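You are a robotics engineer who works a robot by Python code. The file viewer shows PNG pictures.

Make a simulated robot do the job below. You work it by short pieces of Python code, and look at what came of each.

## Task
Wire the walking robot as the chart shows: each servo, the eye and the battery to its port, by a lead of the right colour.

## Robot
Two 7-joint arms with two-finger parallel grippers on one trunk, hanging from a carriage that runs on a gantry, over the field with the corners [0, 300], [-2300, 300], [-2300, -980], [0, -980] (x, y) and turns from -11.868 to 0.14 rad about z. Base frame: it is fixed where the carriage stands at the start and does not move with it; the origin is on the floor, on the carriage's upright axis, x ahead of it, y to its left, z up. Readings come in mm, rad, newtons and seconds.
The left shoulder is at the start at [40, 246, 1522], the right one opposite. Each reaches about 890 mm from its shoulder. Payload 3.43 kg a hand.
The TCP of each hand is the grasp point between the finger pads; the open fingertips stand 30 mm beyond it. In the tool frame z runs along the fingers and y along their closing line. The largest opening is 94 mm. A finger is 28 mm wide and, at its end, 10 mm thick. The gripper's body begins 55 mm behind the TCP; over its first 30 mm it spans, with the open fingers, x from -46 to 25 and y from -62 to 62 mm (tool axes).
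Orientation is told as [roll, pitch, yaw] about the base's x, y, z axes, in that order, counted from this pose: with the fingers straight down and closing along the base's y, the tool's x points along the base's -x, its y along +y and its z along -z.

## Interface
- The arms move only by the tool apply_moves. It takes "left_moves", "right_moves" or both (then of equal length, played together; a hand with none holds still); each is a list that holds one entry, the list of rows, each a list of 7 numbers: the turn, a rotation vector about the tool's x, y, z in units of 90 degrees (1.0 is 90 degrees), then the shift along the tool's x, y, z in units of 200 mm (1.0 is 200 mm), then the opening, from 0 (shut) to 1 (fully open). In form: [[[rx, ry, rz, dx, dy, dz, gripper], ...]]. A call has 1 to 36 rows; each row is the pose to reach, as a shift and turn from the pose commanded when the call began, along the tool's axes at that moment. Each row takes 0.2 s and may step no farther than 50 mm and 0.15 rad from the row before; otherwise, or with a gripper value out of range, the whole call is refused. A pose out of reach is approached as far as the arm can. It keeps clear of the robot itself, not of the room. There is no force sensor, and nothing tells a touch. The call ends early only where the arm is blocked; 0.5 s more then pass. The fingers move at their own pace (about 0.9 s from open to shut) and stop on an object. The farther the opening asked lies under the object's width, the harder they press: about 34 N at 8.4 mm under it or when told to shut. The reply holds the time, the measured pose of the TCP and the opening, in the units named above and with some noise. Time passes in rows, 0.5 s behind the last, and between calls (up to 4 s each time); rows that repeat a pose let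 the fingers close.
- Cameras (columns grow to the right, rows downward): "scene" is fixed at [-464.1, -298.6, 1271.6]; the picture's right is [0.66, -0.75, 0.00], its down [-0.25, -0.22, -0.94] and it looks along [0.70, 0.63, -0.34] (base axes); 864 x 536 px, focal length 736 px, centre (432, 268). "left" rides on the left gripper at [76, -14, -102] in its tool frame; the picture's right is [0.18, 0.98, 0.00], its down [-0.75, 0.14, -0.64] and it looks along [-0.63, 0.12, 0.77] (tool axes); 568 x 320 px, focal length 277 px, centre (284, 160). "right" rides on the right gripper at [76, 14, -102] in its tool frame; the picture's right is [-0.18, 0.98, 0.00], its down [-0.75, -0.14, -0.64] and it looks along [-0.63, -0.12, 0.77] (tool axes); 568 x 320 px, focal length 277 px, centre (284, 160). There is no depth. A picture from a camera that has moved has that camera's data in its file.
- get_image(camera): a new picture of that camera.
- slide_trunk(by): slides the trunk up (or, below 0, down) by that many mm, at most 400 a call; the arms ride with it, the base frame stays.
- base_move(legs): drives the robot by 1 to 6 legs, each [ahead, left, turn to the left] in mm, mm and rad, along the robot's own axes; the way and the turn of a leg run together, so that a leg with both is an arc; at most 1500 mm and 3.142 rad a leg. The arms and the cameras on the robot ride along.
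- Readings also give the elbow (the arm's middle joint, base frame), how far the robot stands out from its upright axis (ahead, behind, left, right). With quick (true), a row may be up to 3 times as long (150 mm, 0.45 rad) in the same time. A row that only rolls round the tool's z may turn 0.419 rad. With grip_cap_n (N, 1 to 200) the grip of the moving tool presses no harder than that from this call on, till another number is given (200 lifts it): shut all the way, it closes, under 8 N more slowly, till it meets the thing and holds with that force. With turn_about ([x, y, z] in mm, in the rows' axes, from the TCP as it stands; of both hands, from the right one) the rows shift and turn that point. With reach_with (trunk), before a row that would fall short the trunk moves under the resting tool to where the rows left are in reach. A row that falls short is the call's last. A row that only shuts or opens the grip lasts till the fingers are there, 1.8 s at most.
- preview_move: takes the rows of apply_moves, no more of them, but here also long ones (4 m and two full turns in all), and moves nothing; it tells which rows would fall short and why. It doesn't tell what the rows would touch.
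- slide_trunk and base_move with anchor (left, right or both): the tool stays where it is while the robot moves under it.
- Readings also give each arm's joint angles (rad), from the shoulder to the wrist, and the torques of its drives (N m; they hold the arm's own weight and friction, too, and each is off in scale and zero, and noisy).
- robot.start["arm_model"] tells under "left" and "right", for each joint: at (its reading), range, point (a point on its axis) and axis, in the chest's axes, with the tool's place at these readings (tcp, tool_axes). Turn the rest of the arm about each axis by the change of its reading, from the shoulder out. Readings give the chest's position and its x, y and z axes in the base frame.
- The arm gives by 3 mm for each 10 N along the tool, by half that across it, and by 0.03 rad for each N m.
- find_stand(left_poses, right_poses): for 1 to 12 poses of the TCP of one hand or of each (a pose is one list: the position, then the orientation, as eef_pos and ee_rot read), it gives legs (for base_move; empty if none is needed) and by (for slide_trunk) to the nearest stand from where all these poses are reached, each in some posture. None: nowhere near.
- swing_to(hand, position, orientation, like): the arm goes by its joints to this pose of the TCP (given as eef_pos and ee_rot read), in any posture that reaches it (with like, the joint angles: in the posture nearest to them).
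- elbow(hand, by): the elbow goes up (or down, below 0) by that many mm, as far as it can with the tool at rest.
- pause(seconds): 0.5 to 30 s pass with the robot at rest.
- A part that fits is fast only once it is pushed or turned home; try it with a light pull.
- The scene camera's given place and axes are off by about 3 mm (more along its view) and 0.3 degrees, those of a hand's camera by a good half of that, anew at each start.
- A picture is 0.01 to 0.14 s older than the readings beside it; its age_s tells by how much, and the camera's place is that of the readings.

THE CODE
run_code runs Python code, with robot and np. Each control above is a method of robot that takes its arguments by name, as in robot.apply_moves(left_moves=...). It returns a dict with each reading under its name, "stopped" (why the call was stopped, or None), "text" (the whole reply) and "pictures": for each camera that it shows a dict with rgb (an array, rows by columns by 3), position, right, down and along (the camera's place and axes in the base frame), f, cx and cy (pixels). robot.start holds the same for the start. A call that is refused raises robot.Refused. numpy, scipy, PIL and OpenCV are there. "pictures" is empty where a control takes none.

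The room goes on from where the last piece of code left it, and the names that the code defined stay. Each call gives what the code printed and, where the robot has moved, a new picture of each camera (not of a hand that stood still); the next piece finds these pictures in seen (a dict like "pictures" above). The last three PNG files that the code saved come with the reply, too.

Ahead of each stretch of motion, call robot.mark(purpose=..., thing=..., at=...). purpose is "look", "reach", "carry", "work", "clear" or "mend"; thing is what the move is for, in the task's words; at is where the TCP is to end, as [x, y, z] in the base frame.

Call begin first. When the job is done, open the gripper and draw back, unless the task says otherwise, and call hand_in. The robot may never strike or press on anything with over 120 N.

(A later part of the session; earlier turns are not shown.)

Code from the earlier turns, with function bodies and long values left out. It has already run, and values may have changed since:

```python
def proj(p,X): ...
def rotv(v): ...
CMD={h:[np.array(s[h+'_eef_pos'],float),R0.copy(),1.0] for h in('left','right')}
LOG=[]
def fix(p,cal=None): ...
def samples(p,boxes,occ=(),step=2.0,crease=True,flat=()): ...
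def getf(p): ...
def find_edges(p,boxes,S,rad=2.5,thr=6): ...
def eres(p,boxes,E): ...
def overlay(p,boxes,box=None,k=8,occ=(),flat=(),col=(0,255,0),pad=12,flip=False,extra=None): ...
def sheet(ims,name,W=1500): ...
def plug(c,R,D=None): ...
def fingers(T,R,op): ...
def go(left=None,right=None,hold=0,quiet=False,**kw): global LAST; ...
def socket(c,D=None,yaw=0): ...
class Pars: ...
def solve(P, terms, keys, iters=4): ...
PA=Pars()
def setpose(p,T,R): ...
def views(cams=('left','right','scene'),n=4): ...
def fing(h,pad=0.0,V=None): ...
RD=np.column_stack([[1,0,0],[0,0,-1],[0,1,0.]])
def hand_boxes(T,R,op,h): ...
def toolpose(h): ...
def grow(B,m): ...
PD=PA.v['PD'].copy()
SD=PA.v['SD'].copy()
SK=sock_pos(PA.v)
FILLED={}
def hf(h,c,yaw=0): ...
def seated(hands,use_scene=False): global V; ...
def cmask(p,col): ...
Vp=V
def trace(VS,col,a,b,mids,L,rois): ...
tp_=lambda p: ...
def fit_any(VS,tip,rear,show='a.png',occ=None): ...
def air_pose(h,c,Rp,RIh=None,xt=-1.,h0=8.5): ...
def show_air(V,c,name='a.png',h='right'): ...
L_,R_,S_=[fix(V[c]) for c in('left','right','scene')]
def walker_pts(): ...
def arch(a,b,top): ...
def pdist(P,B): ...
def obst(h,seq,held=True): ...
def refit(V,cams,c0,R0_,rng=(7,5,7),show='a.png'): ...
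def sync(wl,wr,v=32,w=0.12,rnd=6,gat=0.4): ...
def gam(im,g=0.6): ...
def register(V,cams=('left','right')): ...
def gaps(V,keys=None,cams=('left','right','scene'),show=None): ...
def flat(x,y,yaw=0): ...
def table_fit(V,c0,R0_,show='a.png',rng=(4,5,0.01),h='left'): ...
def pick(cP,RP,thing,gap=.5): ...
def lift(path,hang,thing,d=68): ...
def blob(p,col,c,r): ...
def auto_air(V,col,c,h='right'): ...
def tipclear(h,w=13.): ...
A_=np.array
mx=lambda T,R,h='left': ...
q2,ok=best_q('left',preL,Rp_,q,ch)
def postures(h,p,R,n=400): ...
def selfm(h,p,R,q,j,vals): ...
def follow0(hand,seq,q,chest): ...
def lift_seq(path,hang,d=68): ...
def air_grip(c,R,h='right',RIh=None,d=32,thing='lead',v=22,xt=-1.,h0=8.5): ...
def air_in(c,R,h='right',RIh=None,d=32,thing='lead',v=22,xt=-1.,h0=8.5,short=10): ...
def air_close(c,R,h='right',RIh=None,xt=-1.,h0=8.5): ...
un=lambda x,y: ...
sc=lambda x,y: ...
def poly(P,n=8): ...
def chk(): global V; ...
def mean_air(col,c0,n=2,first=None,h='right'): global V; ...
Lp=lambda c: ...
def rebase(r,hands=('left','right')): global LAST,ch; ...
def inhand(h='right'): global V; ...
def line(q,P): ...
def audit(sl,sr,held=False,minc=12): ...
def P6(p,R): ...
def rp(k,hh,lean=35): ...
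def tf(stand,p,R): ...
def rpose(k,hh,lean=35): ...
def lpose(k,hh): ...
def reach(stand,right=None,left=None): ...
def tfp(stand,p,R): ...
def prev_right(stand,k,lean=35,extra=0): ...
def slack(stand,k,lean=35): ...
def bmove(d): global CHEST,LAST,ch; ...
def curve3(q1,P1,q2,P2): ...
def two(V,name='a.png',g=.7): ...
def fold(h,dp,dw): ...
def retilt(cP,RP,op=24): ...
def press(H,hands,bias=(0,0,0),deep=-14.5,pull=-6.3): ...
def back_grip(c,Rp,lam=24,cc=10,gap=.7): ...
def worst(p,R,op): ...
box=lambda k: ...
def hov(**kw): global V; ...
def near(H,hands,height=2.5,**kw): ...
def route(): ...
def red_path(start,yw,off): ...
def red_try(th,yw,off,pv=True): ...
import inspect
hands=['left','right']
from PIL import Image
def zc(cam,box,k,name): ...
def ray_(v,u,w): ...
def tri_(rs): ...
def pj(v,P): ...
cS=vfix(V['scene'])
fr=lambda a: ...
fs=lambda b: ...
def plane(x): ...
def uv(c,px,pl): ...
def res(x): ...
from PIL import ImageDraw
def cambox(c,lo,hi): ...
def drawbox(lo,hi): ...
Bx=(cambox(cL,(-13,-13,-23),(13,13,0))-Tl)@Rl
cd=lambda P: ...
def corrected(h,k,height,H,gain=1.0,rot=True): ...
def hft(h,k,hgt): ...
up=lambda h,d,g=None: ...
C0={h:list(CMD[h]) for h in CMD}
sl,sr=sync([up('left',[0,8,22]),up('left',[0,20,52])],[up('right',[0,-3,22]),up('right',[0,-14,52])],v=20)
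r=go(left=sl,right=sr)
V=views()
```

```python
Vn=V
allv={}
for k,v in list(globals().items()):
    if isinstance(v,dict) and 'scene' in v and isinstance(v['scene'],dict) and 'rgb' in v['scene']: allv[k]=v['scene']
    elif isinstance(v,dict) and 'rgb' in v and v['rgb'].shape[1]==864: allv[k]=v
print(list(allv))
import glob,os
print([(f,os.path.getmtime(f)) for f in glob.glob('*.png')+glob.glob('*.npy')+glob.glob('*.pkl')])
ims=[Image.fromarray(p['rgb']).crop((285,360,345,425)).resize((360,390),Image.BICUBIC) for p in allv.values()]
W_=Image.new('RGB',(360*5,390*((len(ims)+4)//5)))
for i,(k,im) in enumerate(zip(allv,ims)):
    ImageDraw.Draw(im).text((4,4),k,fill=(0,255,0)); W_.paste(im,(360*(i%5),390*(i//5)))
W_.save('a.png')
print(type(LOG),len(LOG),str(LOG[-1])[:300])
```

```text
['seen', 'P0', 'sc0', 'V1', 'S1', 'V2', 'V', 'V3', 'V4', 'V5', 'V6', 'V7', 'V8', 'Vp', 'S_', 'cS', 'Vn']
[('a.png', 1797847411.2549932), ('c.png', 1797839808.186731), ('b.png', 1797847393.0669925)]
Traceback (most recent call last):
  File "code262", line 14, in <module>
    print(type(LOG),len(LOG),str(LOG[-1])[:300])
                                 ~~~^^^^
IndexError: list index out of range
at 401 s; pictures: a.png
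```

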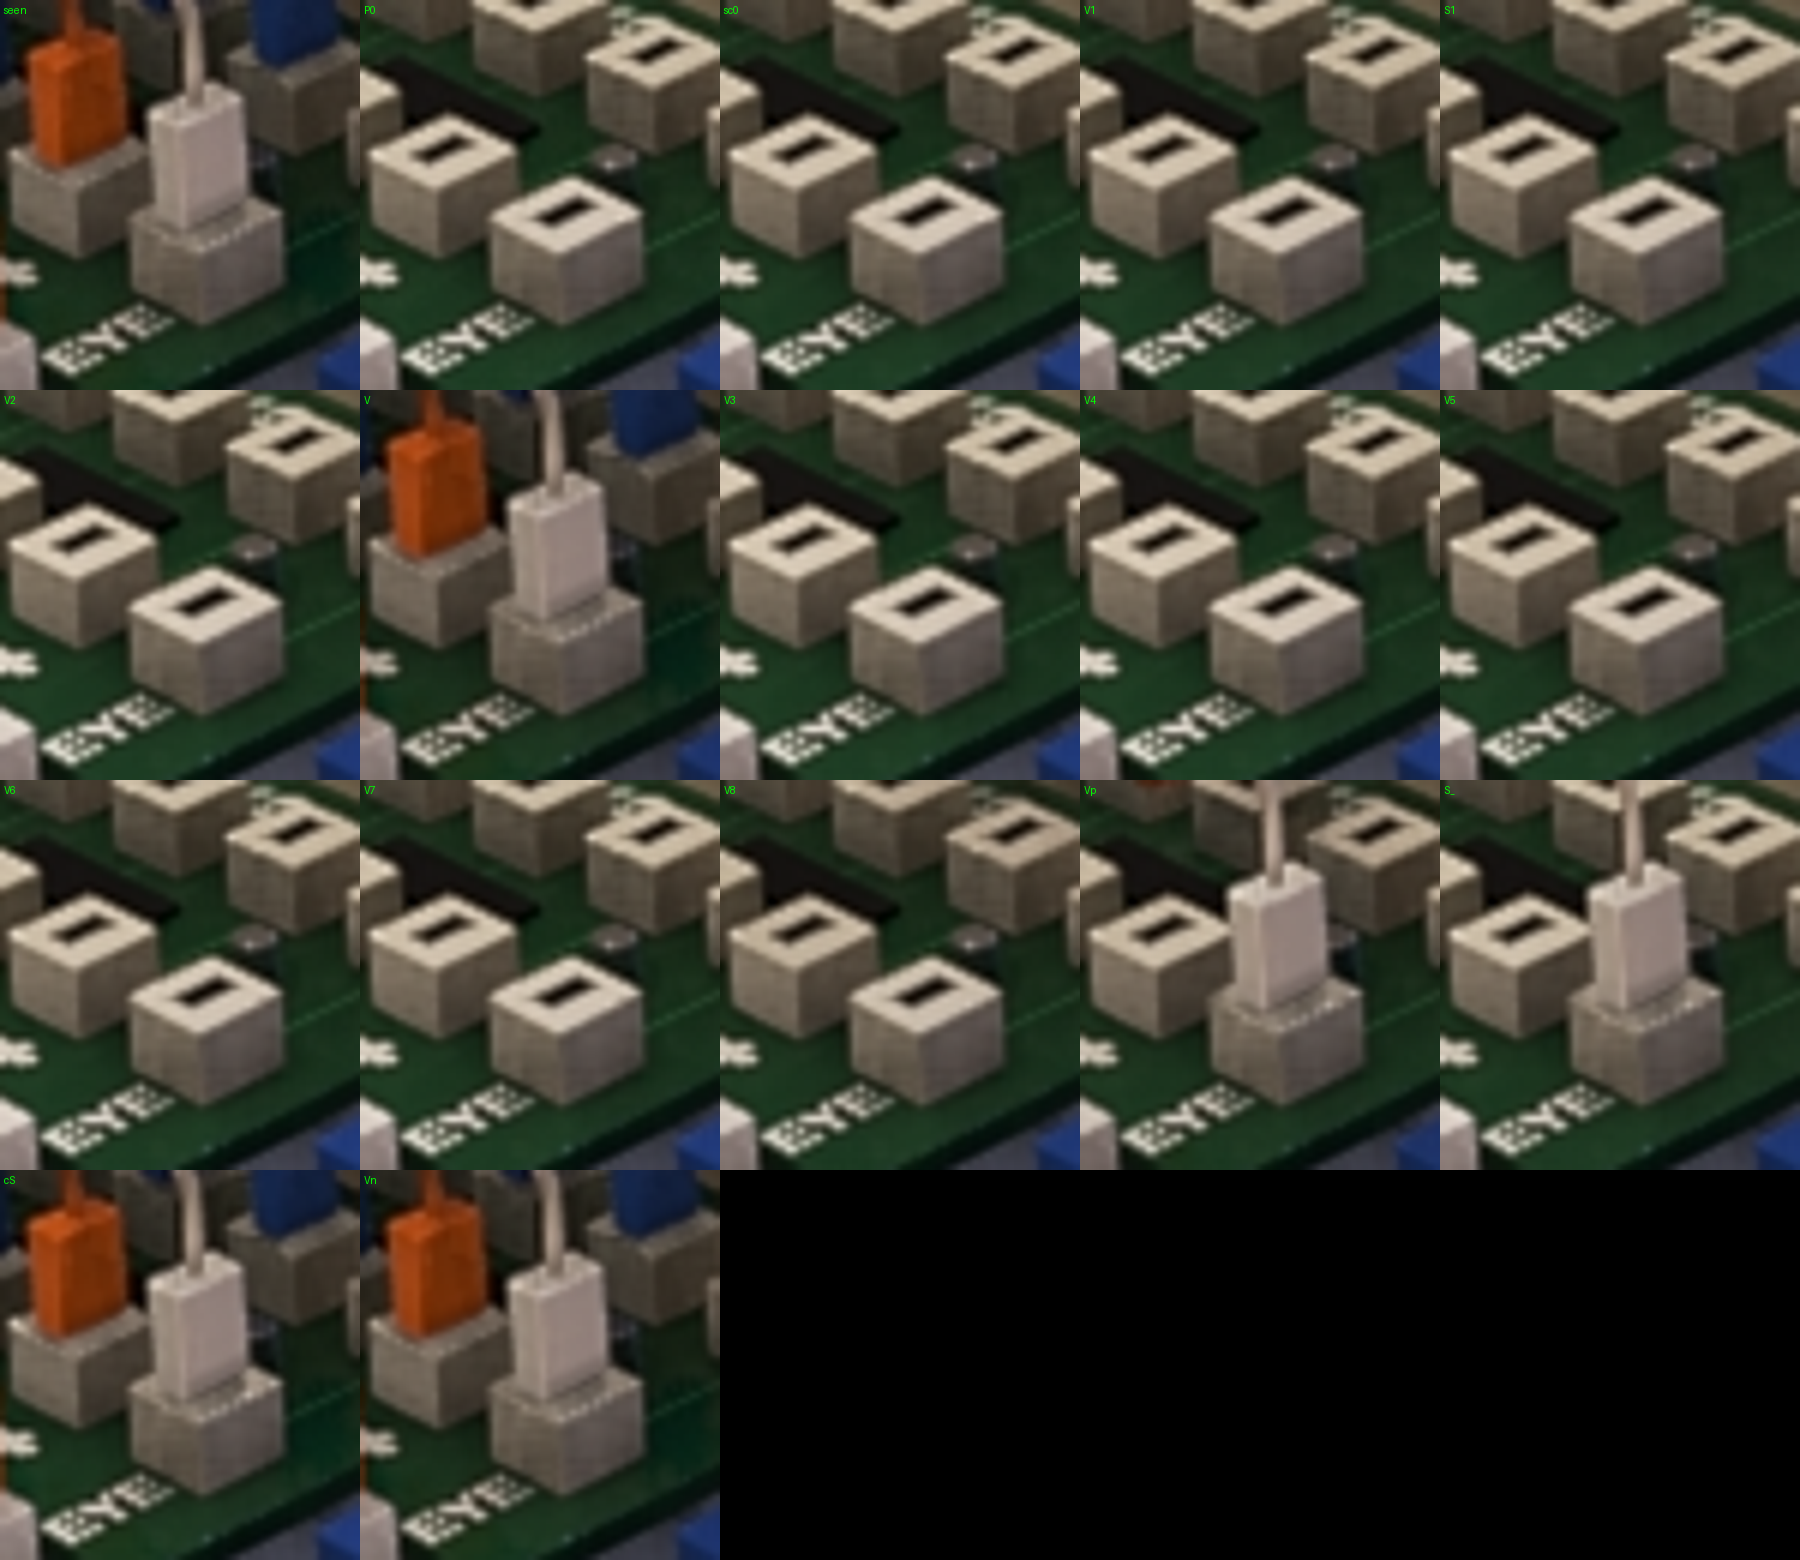

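```python
hv={}
def scan(name,v,dep=0):
    if isinstance(v,dict):
        if 'rgb' in v and 'position' in v:
            if v['rgb'].shape[1]==568 and not any(v['rgb'] is w['rgb'] for w in hv.values()): hv[name]=v
        elif dep<3:
            for k,w in list(v.items()): scan(name+'.'+str(k),w,dep+1)
    elif isinstance(v,(list,tuple)) and dep<3 and len(v)<60:
        for i,w in enumerate(v): scan(name+'.%d'%i,w,dep+1)
for k,v in list(globals().items()):
    if k not in('hv','__builtins__'): scan(k,v)
ims=[]
for k,p in hv.items():
    X=SK['EYE']+[0,0,8]; z=(X-A_(p['position']))@A_(p['along'])
    if z<30: continue
    u=pj(p,X)[0]
    if 10<u[0]<558 and 10<u[1]<310:
        w=int(277*30/z); im=Image.fromarray(p['rgb']).crop((int(u[0])-w,int(u[1])-w,int(u[0])+w,int(u[1])+w)).rotate(180).resize((360,360),Image.BICUBIC); ImageDraw.Draw(im).text((4,4),k+' %d'%z,fill=(0,255,0)); ims.append(im); print(k,round(z),A_(p['position']).round())
W_=Image.new('RGB',(360*5,360*((len(ims)+4)//5)))
for i,im in enumerate(ims): W_.paste(im,(360*(i%5),360*(i//5)))
W_.save('a.png')
```

```text
seen.left 368 [ -47.  574. 1019.]
qL 326 [ -73.  528. 1015.]
V1.right 322 [ 136. -106. 1031.]
V2.right 324 [ 135. -108. 1030.]
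V.left 369 [ -48.  576. 1018.]
VIEWS.7 322 [ 136. -106. 1031.]
VIEWS.9 163 [ -25.  364. 1013.]
VIEWS.10 163 [  31.   71. 1030.]
V3.right 324 [ 135. -108. 1030.]
V4.right 322 [ 136. -106. 1031.]
Vp.left 214 [ -72.  398. 1057.]
Vp.right 208 [-45.  26. 996.]
items.0.0 210 [ 63. -18. 950.]
cL 355 [ -62.  560. 1035.]
at 401 s; pictures: a.png
```

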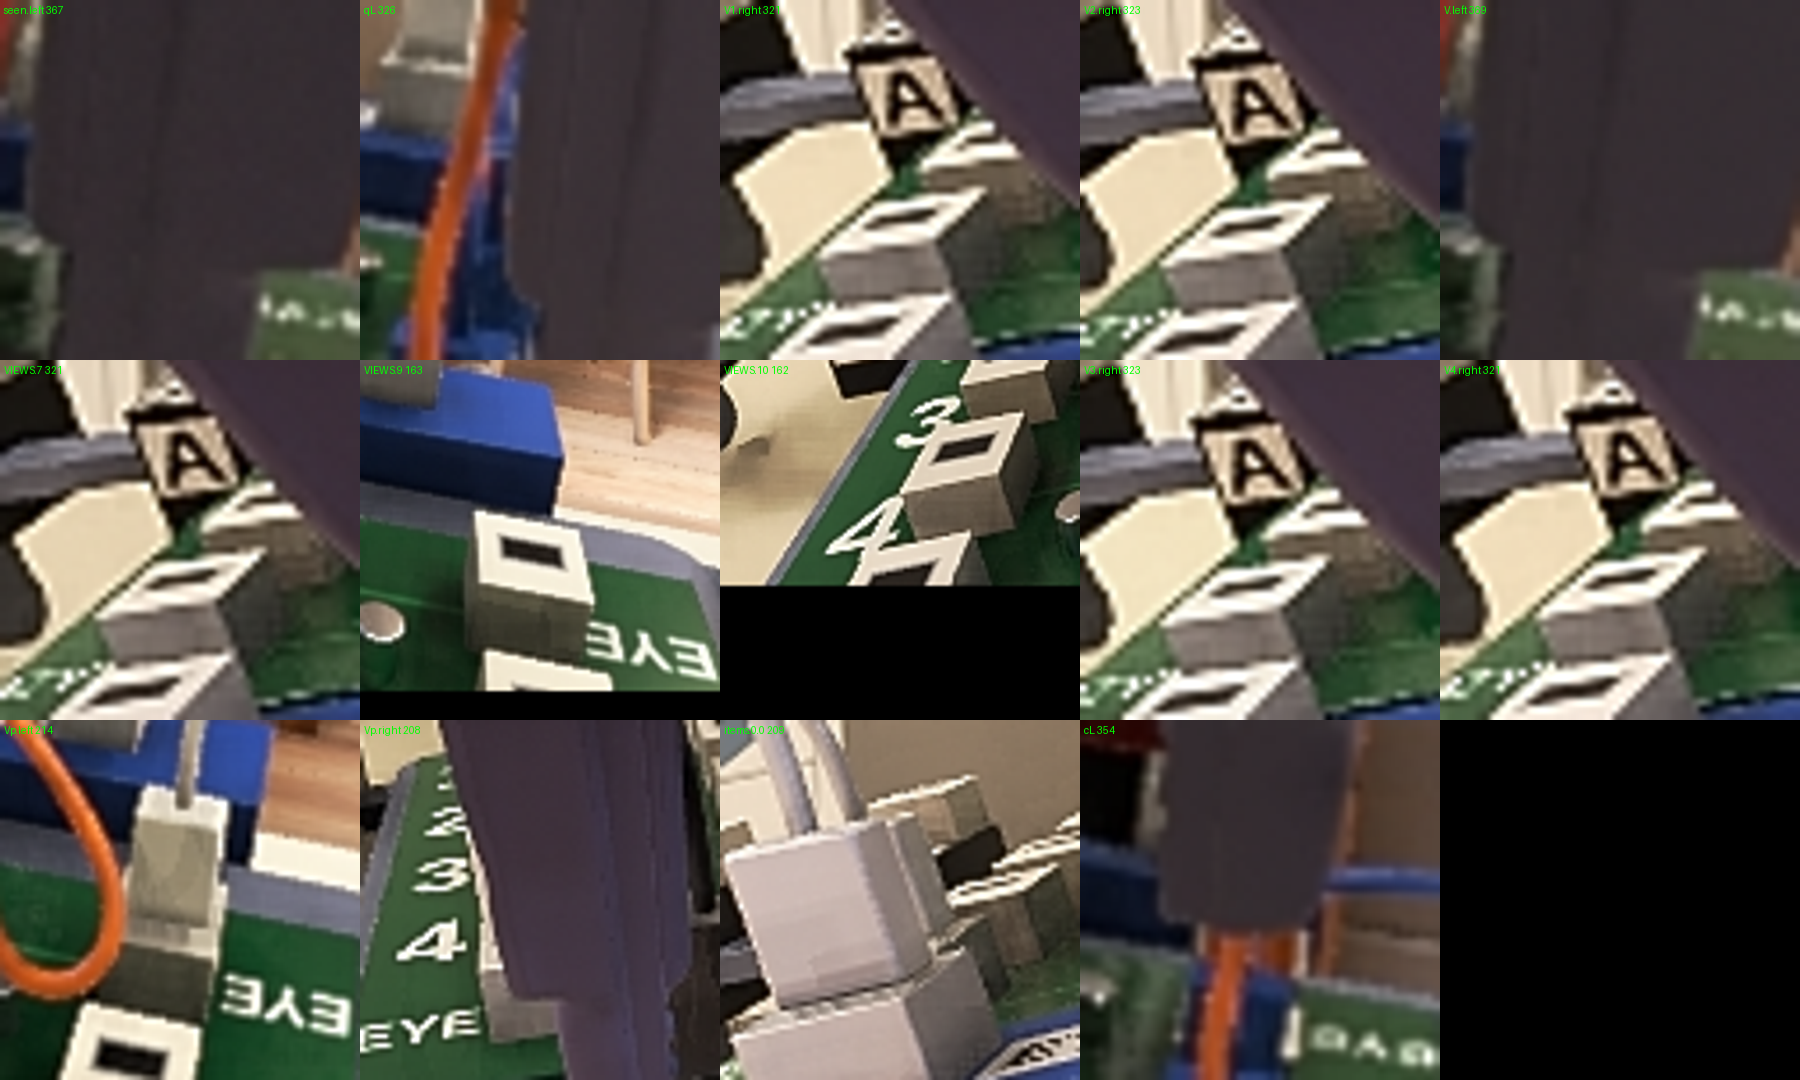

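```python
def regv(p,ks,oc):
    P=Pars();P.add('d',np.zeros(6),[1.5]*3+[.003]*3); T,R=p['T'],p['R']
    def cam(v): q=dict(p); setpose(q,T+v['d'][:3],rotv(v['d'][3:])@R); return fix(q)
    B=[b for k in ks for b in socket(SK[k],SD,PA.v['W'][2])]; fl=tuple(range(1,len(B),2))
    for rad in(4,3,2.2,1.5,1.2,1.2):
        q=cam(P.v);q['F']=getf(p); E=find_edges(q,B,samples(q,B,oc,step=1.2,flat=fl),rad); solve(P,[(lambda v:eres(cam(v),B,E)/.35,['d'],1.5)],['d'],2)
    q=cam(P.v);q['F']=getf(p); print('reg',P.v['d'].round(3),len(E['bi']),np.abs(eres(q,B,E)).mean().round(2)); return q
def fitseat(qs,k,oc,sd=(.6,.6,2,.02,.02,.02),z0=.7,name=None):
    P=Pars();P.add('x',[0,0,z0,0,0,0],list(sd)); bx=lambda v:plug(SK[k]+v['x'][:3]+rotv(v['x'][3:])@A_([0,0,PD[1]/2]),rotv(v['x'][3:])@RD)[:1]
    for rad in(2.2,1.6,1.2,1.2):
        Es=[find_edges(q,bx(P.v),samples(q,bx(P.v),oc,step=.8),rad) for q in qs]
        s=solve(P,[((lambda v,q=q,E=E:eres(q,bx(v),E)/.35),['x'],1.5) for q,E in zip(qs,Es) if E is not None],['x'],3)
    print(k,[q['cam'] for q in qs],P.v['x'][:3].round(2),np.degrees(P.v['x'][3:]).round(1),'sd',s['x'][:3].round(2))
    return [gam(overlay(q,bx(P.v)+socket(SK[k])[:1],k=10 if q['cam']!='scene' else 14,pad=5,occ=oc,flip=q['cam']!='scene'),.8) for q in qs]
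p=Vp['left']; ocp=grow(fingers(p['T'],p['R'],p['op']),1)+[plug(SK[j]+[0,0,10],RD)[0] for j in('EYE','eye')]
qp=regv(p,['EYE','4','3','eye','8','7','E'],ocp); qs_=fix(V['scene']); qs_['F']=getf(V['scene'])
ims=fitseat([qp],'EYE',[socket(SK['EYE'])[0]],sd=(.3,.3,2,.005,.005,.005))+fitseat([qs_],'EYE',[socket(SK['EYE'])[0]],sd=(.3,.3,2,.005,.005,.005))+fitseat([qp,qs_],'EYE',[socket(SK['EYE'])[0]])
sheet(ims,'a.png')
```

```text
reg [-1.25  1.03 -0.62 -0.   -0.   -0.  ] 590 0.22
EYE ['left'] [-0.3   0.32  0.63] [-0.3 -0.2 -0.2] sd [0.06 0.27 0.23]
EYE ['scene'] [-0.21  0.17  1.35] [-0.1 -0.1  0. ] sd [0.19 0.24 0.18]
EYE ['left', 'scene'] [-0.15  0.3   0.9 ] [-1.6 -0.5 -1.3] sd [0.06 0.1  0.05]
at 401 s; pictures: a.png
```

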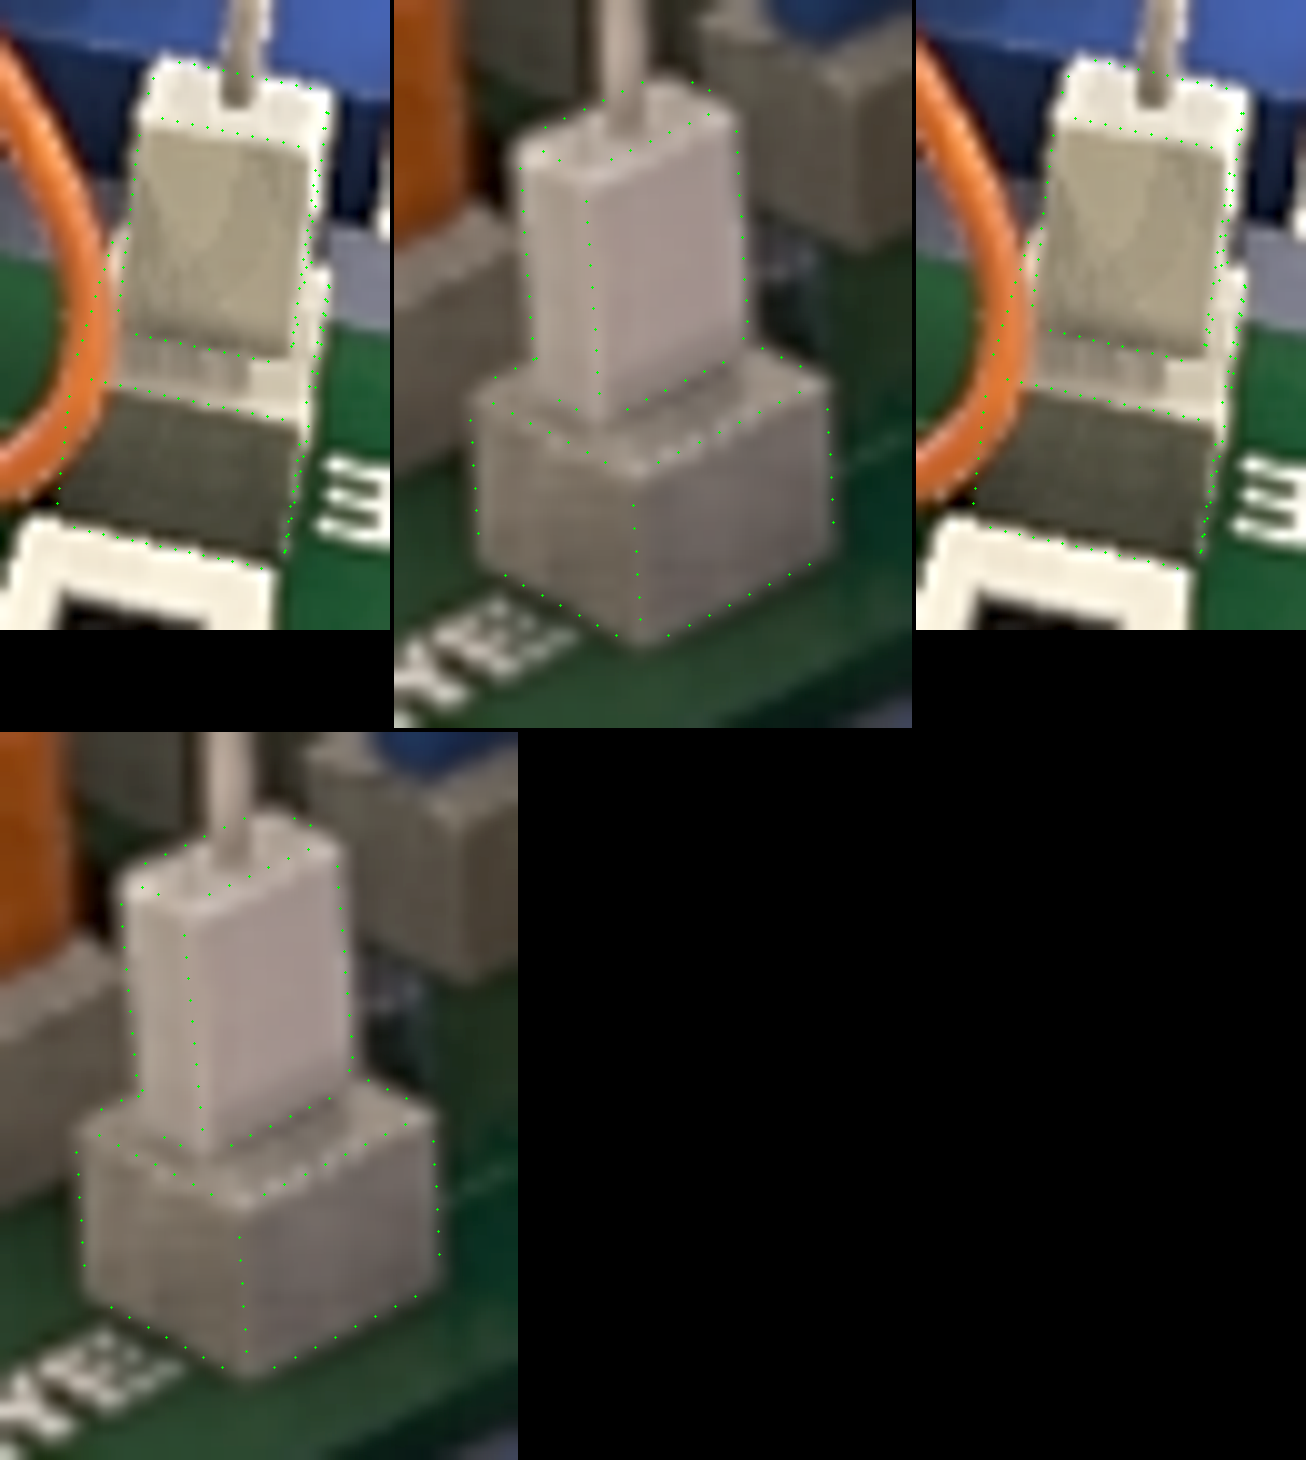

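```python
for nm,p in(('Vp',Vp['scene']),('S_',S_),('cS',cS),('now',V['scene'])):
    q=fix(p) if nm!='cS' else dict(p); q['F']=getf(p); q['cam']='scene'
    print(nm,end=' '); fitseat([q],'EYE',[socket(SK['EYE'])[0]],sd=(.3,.15,2,.002,.002,.002),z0=.3)
    print(nm,end=' '); fitseat([q],'eye',[socket(SK['eye'])[0]],sd=(.3,.15,2,.002,.002,.002),z0=.3)
# many-frame mean of the scene camera
acc=np.mean([robot.get_image(camera='scene')['pictures']['scene']['rgb'].astype(float) for _ in range(12)],0)
def big(a,box,k=24): return Image.fromarray(np.clip(a,0,255).astype(np.uint8)).crop(box).resize(((box[2]-box[0])*k,(box[3]-box[1])*k),Image.BICUBIC)
bx_=(304,368,336,418); W_=Image.new('RGB',(32*18*3,50*18))
for i,a in enumerate((Vp['scene']['rgb'].astype(float),acc,128+2*(acc-Vp['scene']['rgb']))): W_.paste(big(a,bx_,18),(i*32*18,0))
W_.save('a.png')
for x in(312,315,320,323): print(x,'early',Vp['scene']['rgb'][370:404,x].mean(1).round().astype(int),'\n    now  ',acc[370:404,x].mean(1).round().astype(int))
```

```text
Vp EYE ['scene'] [-0.24  0.06  1.13] [ 0. -0.  0.] sd [0.13 0.14 0.13]
Vp eye ['scene'] [ 0.08 -0.02  0.2 ] [ 0.  0. -0.] sd [0.26 0.15 0.57]
S_ EYE ['scene'] [ 0.43 -0.09 -1.11] [ 0. -0.  0.] sd [0.14 0.14 0.16]
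S_ eye ['scene'] [ 0.45 -0.1   0.68] [0. 0. 0.] sd [0.17 0.14 0.21]
cS EYE ['scene'] [-0.29  0.07  1.25] [ 0. -0. -0.] sd [0.13 0.14 0.13]
cS eye ['scene'] [ 0.27 -0.09 -0.02] [ 0. -0. -0.] sd [0.15 0.14 0.14]
now EYE ['scene'] [-0.31  0.07  1.42] [-0. -0.  0.] sd [0.13 0.14 0.13]
now eye ['scene'] [ 0.21 -0.08  0.26] [-0. -0. -0.] sd [0.15 0.14 0.14]
312 early [ 54  52  47  48  48  25  64 162 200 194 166 143 143 144 146 147 148 147 147 147 148 146 144 141 139 137 128 105 113 139 121 102 104  98] 
    now   [ 44  43  40  41  39  20  49 128 164 170 153 135 134 135 137 139 139 139 136 136 139 139 137 133 132 131 120  95 103 128 113  95  96  89]
315 early [ 74  73  72  68  62  98 194 194 189 187 175 146 134 135 136 139 139 141 142 145 147 152 155 156 154 153 153 148 118 120 125 110  99  91] 
    now   [ 64  64  63  59  53  82 160 157 154 157 180 151 134 135 138 137 140 141 142 144 145 146 148 147 145 141 140 136 114 117 119 101  90  83]
320 early [ 43  43  41  98 190 184 176 180 179 139 129 131 132 132 132 132 132 131 132 132 132 133 129 119 110 102  82 101 102 110 138 104  81  75] 
    now   [ 22  20  22  76 152 144 146 150 154 136 130 130 132 132 132 133 133 133 132 132 132 133 129 119 111 105  82  98 104 112 141 107  83  77]
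323 early [ 89  75  72  67  86 162 185 155 133 131 132 132 132 131 131 131 133 132 131 131 131 123 112 106  91  86  96  98 100 106  90  82  85  85] 
    now   [ 68  59  58  52  68 138 173 152 132 130 131 132 131 131 131 131 131 131 131 131 131 124 114 108  89  82  94  95 100 109  92  84  88  87]
at 401 s; pictures: a.png
```

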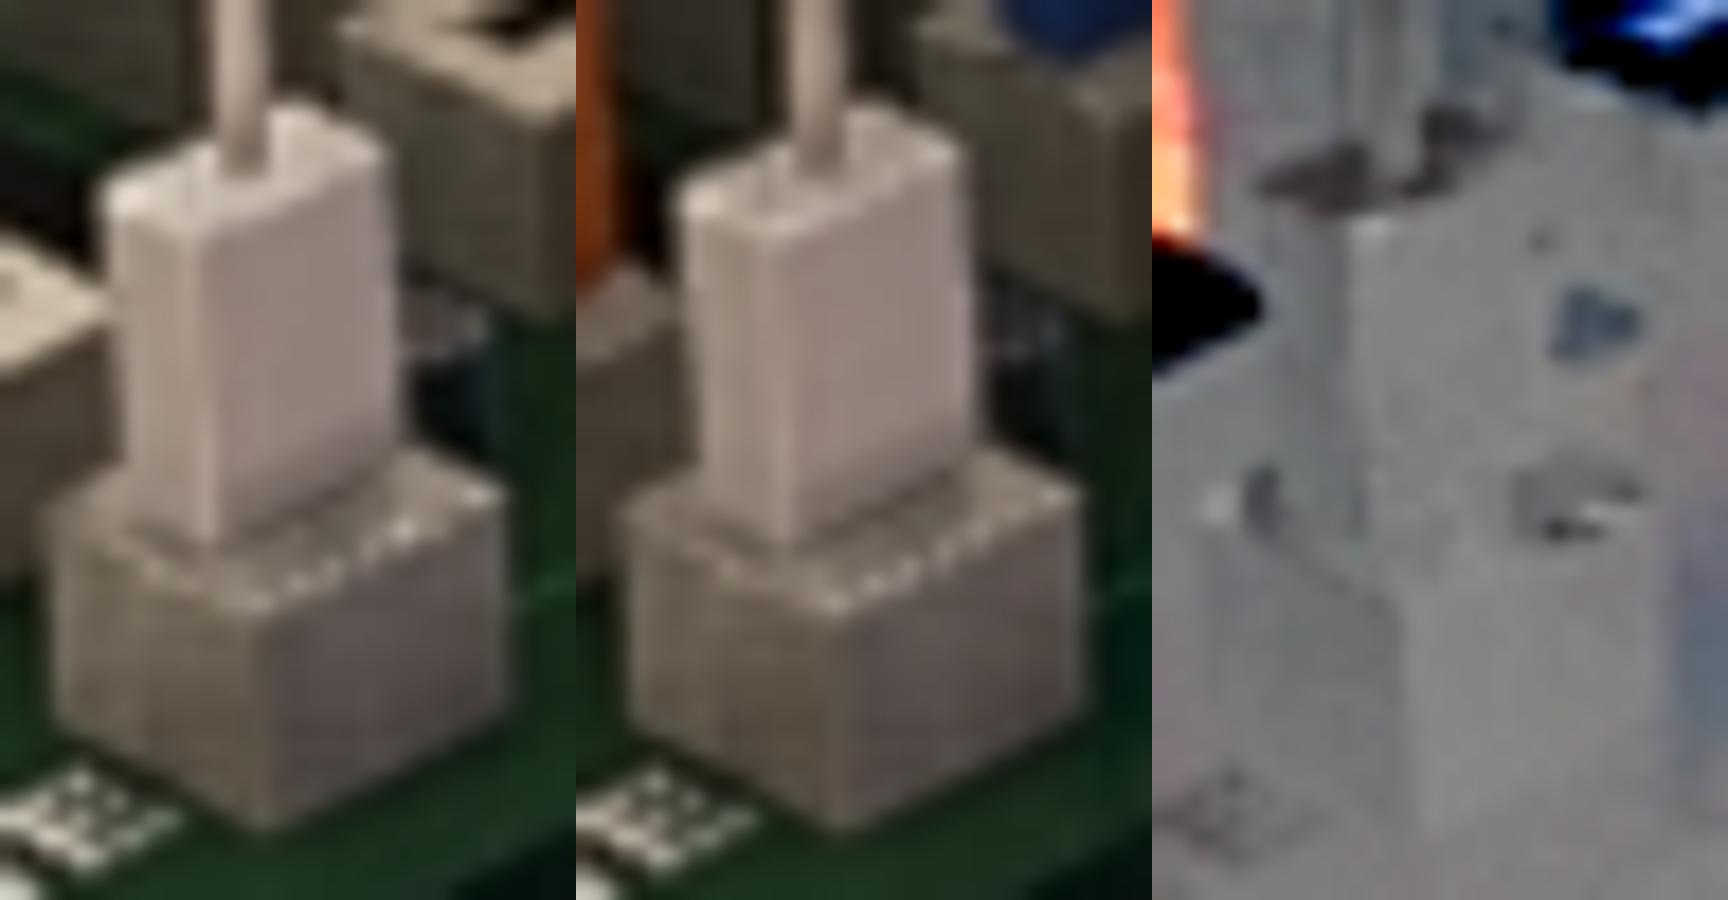

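```python
p=hv['items.0.0']; print({k:(v if k not in('rgb','F','GX','GY','G') and np.size(v)<12 else '..') for k,v in p.items()})
ocp=grow(fingers(p['T'],p['R'],p['op']),1)+[plug(SK[j]+[0,0,10],RD)[0] for j in('EYE','eye')]
q2=regv(p,['EYE','4','3','eye','8','7','E','F','G','6'],ocp)
oc2=[socket(SK['EYE'])[0],socket(SK['eye'])[0]]
ims=fitseat([q2],'eye',oc2,sd=(.3,.3,2,.005,.005,.005))
oc3=oc2+grow([plug(SK['eye']+[0,0,10],RD)[0]],.5)
ims+=fitseat([q2],'EYE',oc3,sd=(.3,.3,2,.005,.005,.005))
ims+=fitseat([q2,qp,qs_],'EYE',oc3)
sheet(ims,'a.png')
u=pj(p,SK['EYE']+[0,0,6])[0]; Image.fromarray(p['rgb']).crop((int(u[0])-35,int(u[1])-30,int(u[0])+45,int(u[1])+30)).rotate(180).resize((1280,960),Image.BICUBIC).save('b.png')
```

```text
Traceback (most recent call last):
  File "code266", line 1, in <module>
    p=hv['items.0.0']; print({k:(v if k not in('rgb','F','GX','GY','G') and np.size(v)<12 else '..') for k,v in p.items()})
                                                                            ~~~~~~~^^^
ValueError: setting an array element with a sequence. The requested array has an inhomogeneous shape after 2 dimensions. The detected shape was (2, 3) + inhomogeneous part.
at 401 s; pictures: none, as the robot has not moved
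```

```python
p=hv['items.0.0']; print(list(p))
ocp=grow(fingers(p['T'],p['R'],p['op']),1)+[plug(SK[j]+[0,0,10],RD)[0] for j in('EYE','eye')]
q2=regv(p,['EYE','4','3','eye','8','7','E','F','G','6'],ocp)
oc2=[socket(SK['EYE'])[0],socket(SK['eye'])[0]]
ims=fitseat([q2],'eye',oc2,sd=(.3,.3,2,.005,.005,.005))
oc3=oc2+grow([plug(SK['eye']+[0,0,10],RD)[0]],.5)
ims+=fitseat([q2],'EYE',oc3,sd=(.3,.3,2,.005,.005,.005))
ims+=fitseat([q2,qp,qs_],'EYE',oc3)
sheet(ims,'a.png')
u=pj(p,SK['EYE']+[0,0,6])[0]; Image.fromarray(p['rgb']).crop((int(u[0])-35,int(u[1])-30,int(u[0])+45,int(u[1])+30)).rotate(180).resize((1280,960),Image.BICUBIC).save('b.png')
```

```text
['position', 'right', 'down', 'along', 'f', 'cx', 'cy', 'age_s', 'rgb', 'sd', 'cam', 'T', 'R', 'op', 'cmd', 'Tc', 'Rc', 'F', 'GX', 'GY']
reg [ 0.72  0.02  0.42 -0.   -0.    0.  ] 667 0.23
eye ['right'] [ 0.46 -0.52  0.26] [-0.1  0.3 -0. ] sd [0.11 0.2  0.04]
EYE ['right'] [-0.14 -0.13  0.16] [ 0.1 -0.1 -0.4] sd [0.14 0.27 0.1 ]
EYE ['right', 'left', 'scene'] [-0.23  0.26  0.82] [-0.9 -0.3 -3.1] sd [0.05 0.09 0.05]
at 401 s; pictures: a.png, b.png
```

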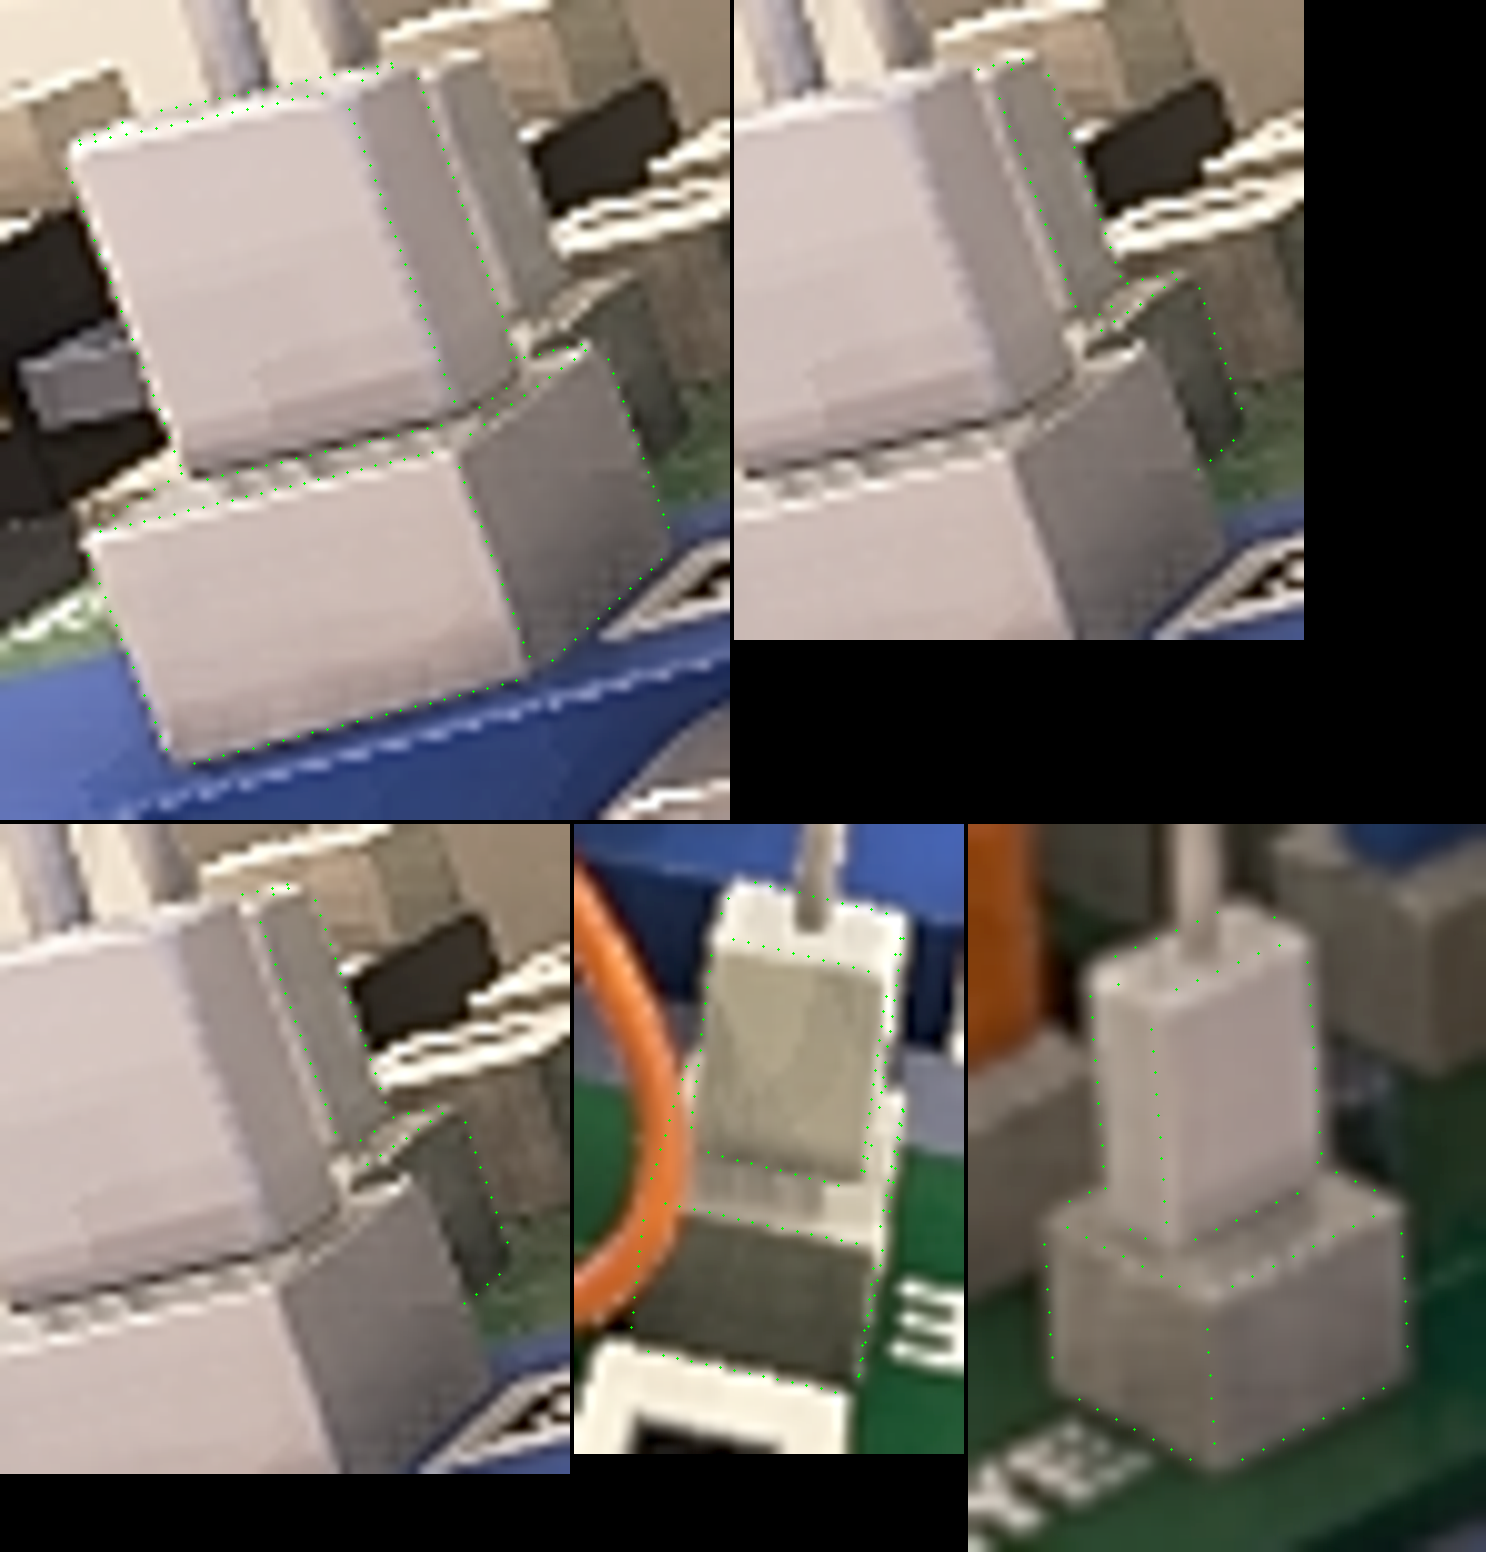

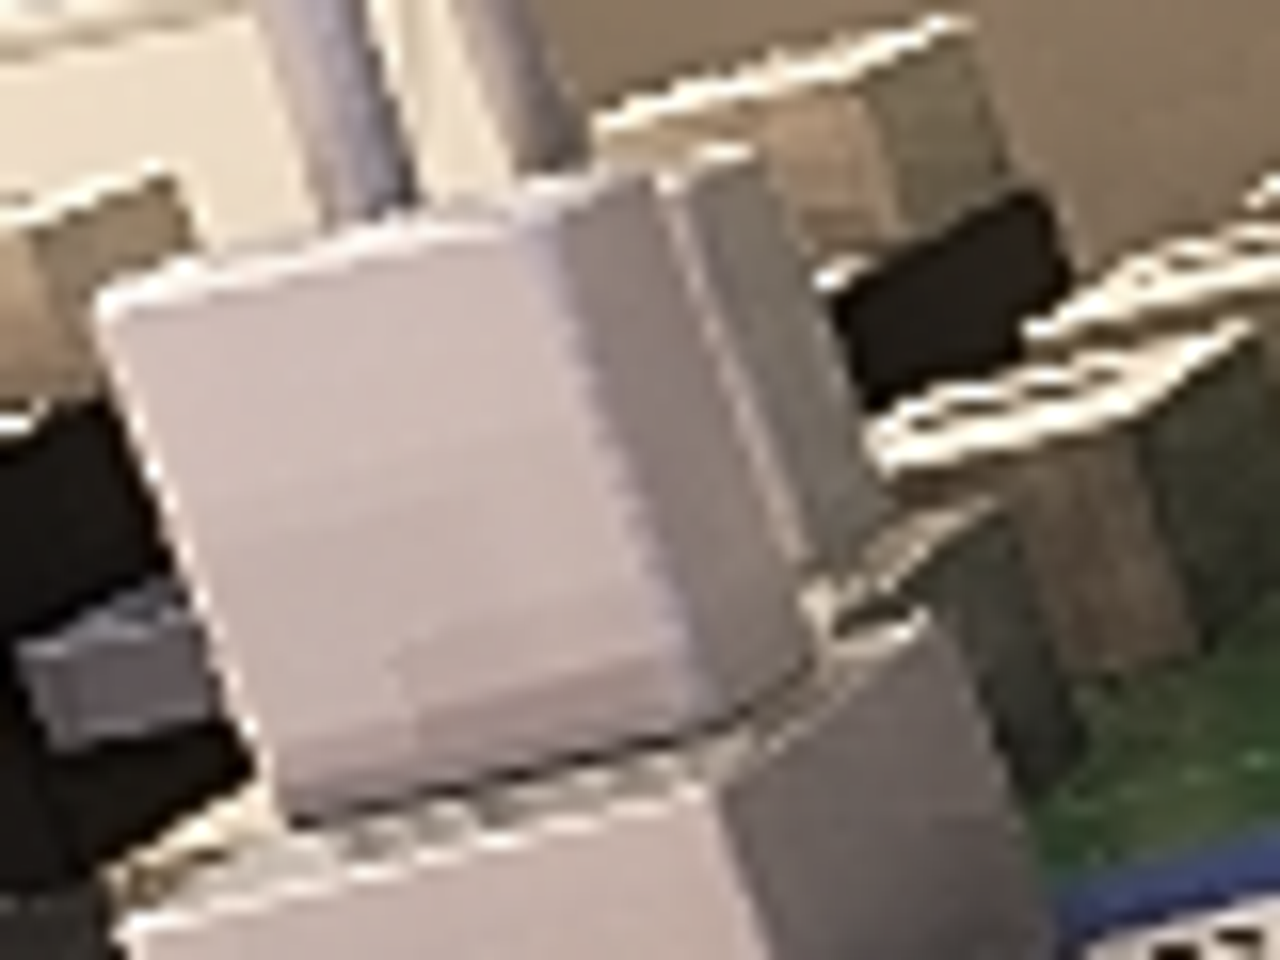

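```python
V=views(n=8); Q=register(V,('left','right','scene'))
for c in Q: Q[c]['cam']=c
def occ_for(k): return grow(fing('left')+fing('right'),1)+[b for h in('left','right') for b in hand_boxes(*toolpose(h),13,h)[4:8]]+[plug(SK[j]+[0,0,10],RD)[0] for j in FILLED if j!=k]+[socket(SK[j])[0] for j in SK]
ims=[]
for k,cs in (('bat','ls'),('BAT','lrs'),('BAT','lr'),('A','lrs'),('B','lrs'),('C','lrs'),('D','lrs'),('1','lrs'),('5','lr'),('E','ls'),('F','ls')):
    o=fitseat([Q[c] for c in Q if c[0] in cs],k,occ_for(k),z0=.3)
    if k=='bat' or cs=='lr' and k=='BAT': ims+=o
for k in('EYE','eye','4','3','8','7','G','H','E','F','bat','1','A','B'): fitseat([Q['scene']],k,occ_for(k),sd=(.3,.3,2,.02,.02,.005),z0=.3)
sheet(ims,'a.png')
```

```text
bat ['left', 'scene'] [ 0.11 -0.37  0.56] [ 0.3  0.4 -1.5] sd [0.06 0.11 0.05]
BAT ['left', 'right', 'scene'] [ 0.18 -0.04  0.45] [-0.9 -0.2 -1.1] sd [0.05 0.08 0.05]
BAT ['left', 'right'] [ 0.18 -0.05  0.48] [-0.8 -0.1 -1.3] sd [0.05 0.08 0.05]
A ['left', 'right', 'scene'] [-0.17  0.26  0.18] [ 0.5  0.1 -1.9] sd [0.04 0.06 0.03]
B ['left', 'right', 'scene'] [0.   0.03 0.31] [ 0.9  0.3 -3.1] sd [0.04 0.05 0.02]
C ['left', 'right', 'scene'] [0.04 0.07 0.45] [ 0.6 -0.3  2.3] sd [0.06 0.08 0.04]
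D ['left', 'right', 'scene'] [-0.34 -0.16  0.31] [-0.1 -0.1 -0.4] sd [0.06 0.07 0.04]
1 ['left', 'right', 'scene'] [ 0.39 -0.05  0.39] [1.1 0.6 1. ] sd [0.04 0.07 0.05]
5 ['left', 'right'] [ 0.44 -0.38  0.33] [-1.1 -0.7 -0.1] sd [0.05 0.2  0.08]
E ['left', 'scene'] [-0.07 -0.14  0.48] [ 2.3 -1.2 -0.7] sd [0.12 0.15 0.07]
F ['left', 'scene'] [-0.03 -0.21  0.54] [ 2.1 -0.  -0.9] sd [0.11 0.16 0.08]
EYE ['scene'] [-0.16  0.14  1.42] [ 2.4 -2.6 -0. ] sd [0.2  0.24 0.21]
eye ['scene'] [ 0.32 -0.42  0.33] [-1.7 -0.8 -0.2] sd [0.22 0.23 0.22]
4 ['scene'] [-0.18  0.06  0.2 ] [ 0.8 -0.6 -0.1] sd [0.2  0.25 0.2 ]
3 ['scene'] [-0.05  0.04  0.26] [ 0.8  0.1 -0. ] sd [0.2  0.26 0.2 ]
8 ['scene'] [-0.02  0.03  0.06] [-0.9 -0.5 -0. ] sd [0.22 0.24 0.2 ]
7 ['scene'] [ 0.04 -0.03  0.26] [-0.6 -0.2 -0. ] sd [0.22 0.24 0.2 ]
G ['scene'] [-0.07  0.07  0.13] [ 1.7 -0.7 -0.1] sd [0.23 0.22 0.2 ]
H ['scene'] [-0.08  0.21  0.29] [ 0.9 -0.9  0.2] sd [0.24 0.21 0.19]
E ['scene'] [-0.01 -0.06  0.45] [ 2.7 -1.6 -0. ] sd [0.19 0.25 0.2 ]
F ['scene'] [ 0.07 -0.06  0.48] [ 2.5 -0.3 -0. ] sd [0.16 0.26 0.21]
bat ['scene'] [ 0.17 -0.05  0.62] [2.1 0.7 0. ] sd [0.19 0.26 0.19]
1 ['scene'] [ 0.2  -0.14  0.4 ] [1.7 0.3 0.1] sd [0.19 0.26 0.19]
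A ['scene'] [-0.28  0.2   0.05] [1.  0.2 0. ] sd [0.17 0.27 0.19]
B ['scene'] [0.06 0.07 0.25] [ 3.1 -0.6 -0. ] sd [0.15 0.28 0.18]
at 401 s; pictures: a.png
```

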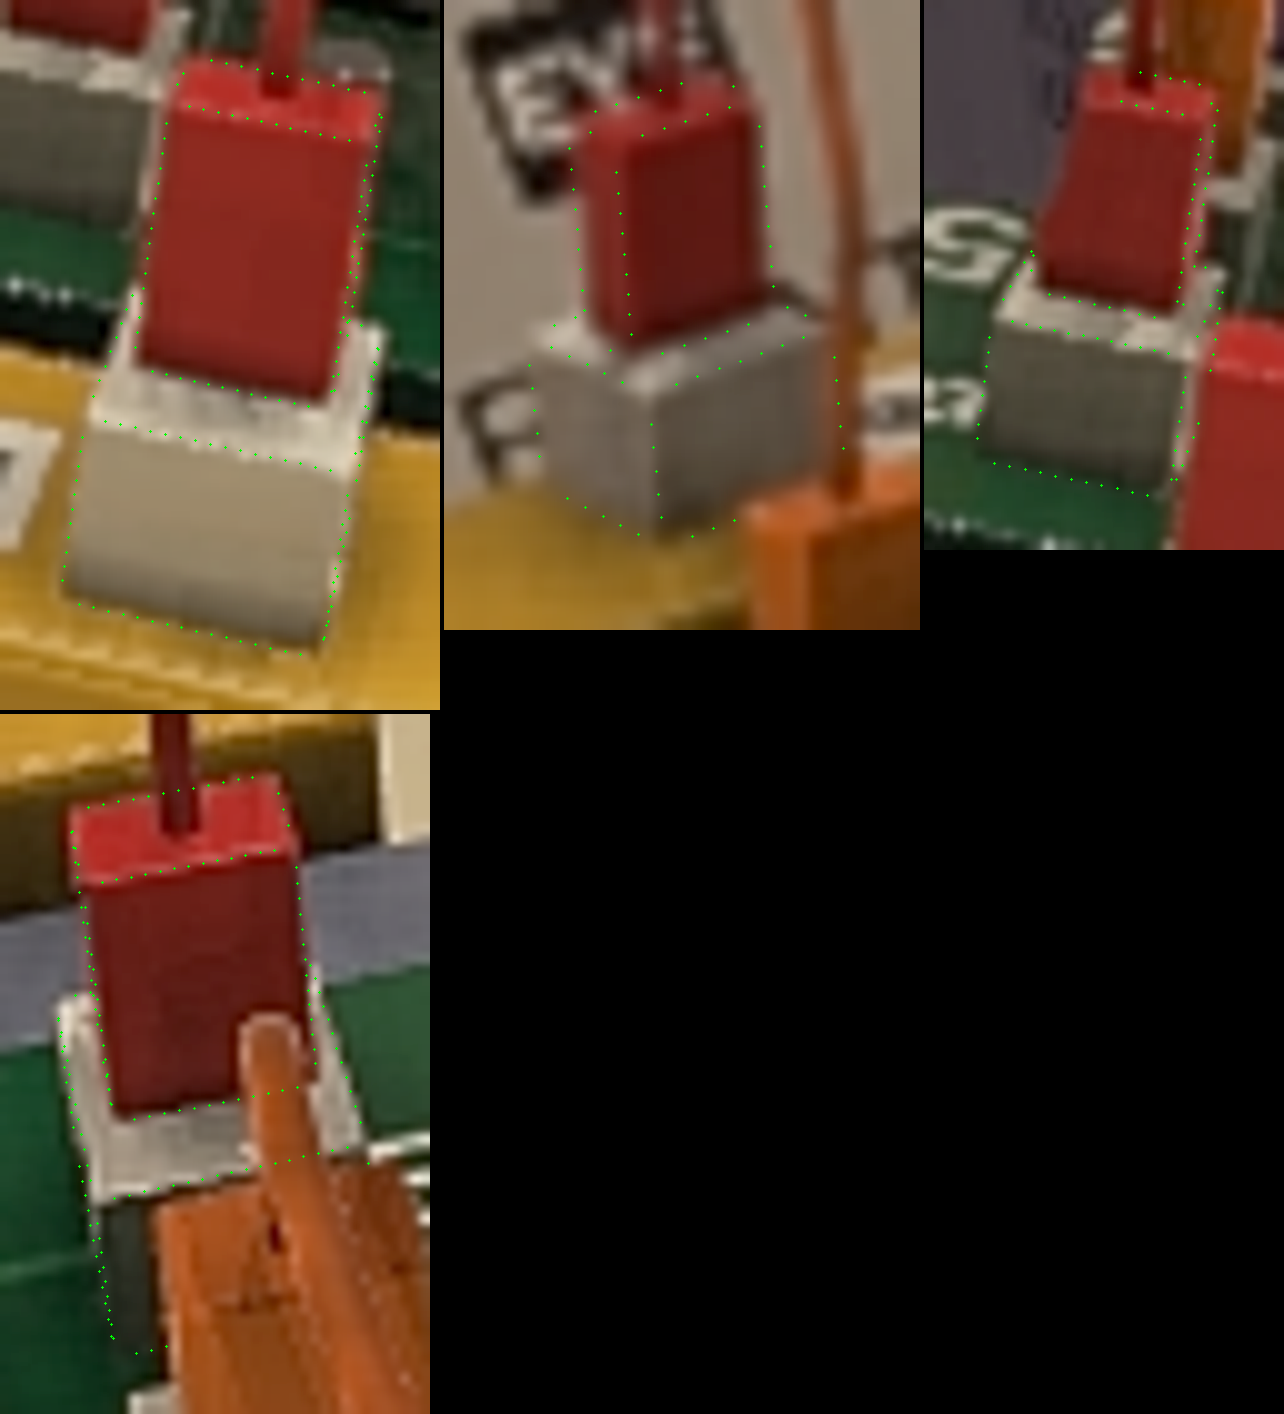

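```python
from scipy.ndimage import map_coordinates
import matplotlib; matplotlib.use('Agg')
```

```text
Traceback (most recent call last):
  File "code269", line 2, in <module>
    import matplotlib; matplotlib.use('Agg')
    ^^^^^^^^^^^^^^^^^
ModuleNotFoundError: No module named 'matplotlib'
at 401 s; pictures: none, as the robot has not moved
```

```python
from scipy.ndimage import map_coordinates
qS=Q['scene']
def unwarp(img,q,k,yoff,s=24,xr=13,z0=-17,z1=27):
    xs=np.arange(-xr,xr,1/s); zs=np.arange(z1,z0,-1/s); X,Z=np.meshgrid(xs,zs); P=SK[k]+np.stack([X,np.full_like(X,yoff),Z],-1); uv_=proj(q,P)-.5
    a=np.stack([map_coordinates(img[...,c],[uv_[...,1],uv_[...,0]],order=3) for c in range(3)],-1); im=Image.fromarray((255*(np.clip(a,0,255)/255)**.8).astype(np.uint8)); d=ImageDraw.Draw(im)
    for z in(0,PD[1]):
        for x0,x1 in((-13,-9),(-1,1),(9,13)): d.line([((x0+xr)*s,(z1-z)*s),((x1+xr)*s,(z1-z)*s)],fill=(0,255,0))
    # where the socket's front edges fall
    for dz in(0,-SD[2]):
        o=qS['position']; Pq=SK[k]+[0,-SD[1]/2,dz]; t=(SK[k][1]+yoff-o[1])/(Pq[1]-o[1]); R_=o+(Pq-o)*t-SK[k]
        d.line([((R_[0]-2+xr)*s,(z1-R_[2])*s),((R_[0]+2+xr)*s,(z1-R_[2])*s)],fill=(0,255,255))
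    d.text((4,4),k,fill=(0,255,0)); return im
ims=[unwarp(acc,qS,k,-PD[2]/2,s=16) for k in('4','EYE','8','eye')]
W_=Image.new('RGB',(sum(i.width for i in ims),ims[0].height))
for i,im in enumerate(ims): W_.paste(im,(i*im.width,0))
W_.save('a.png')
```

```text
at 401 s; pictures: a.png
```

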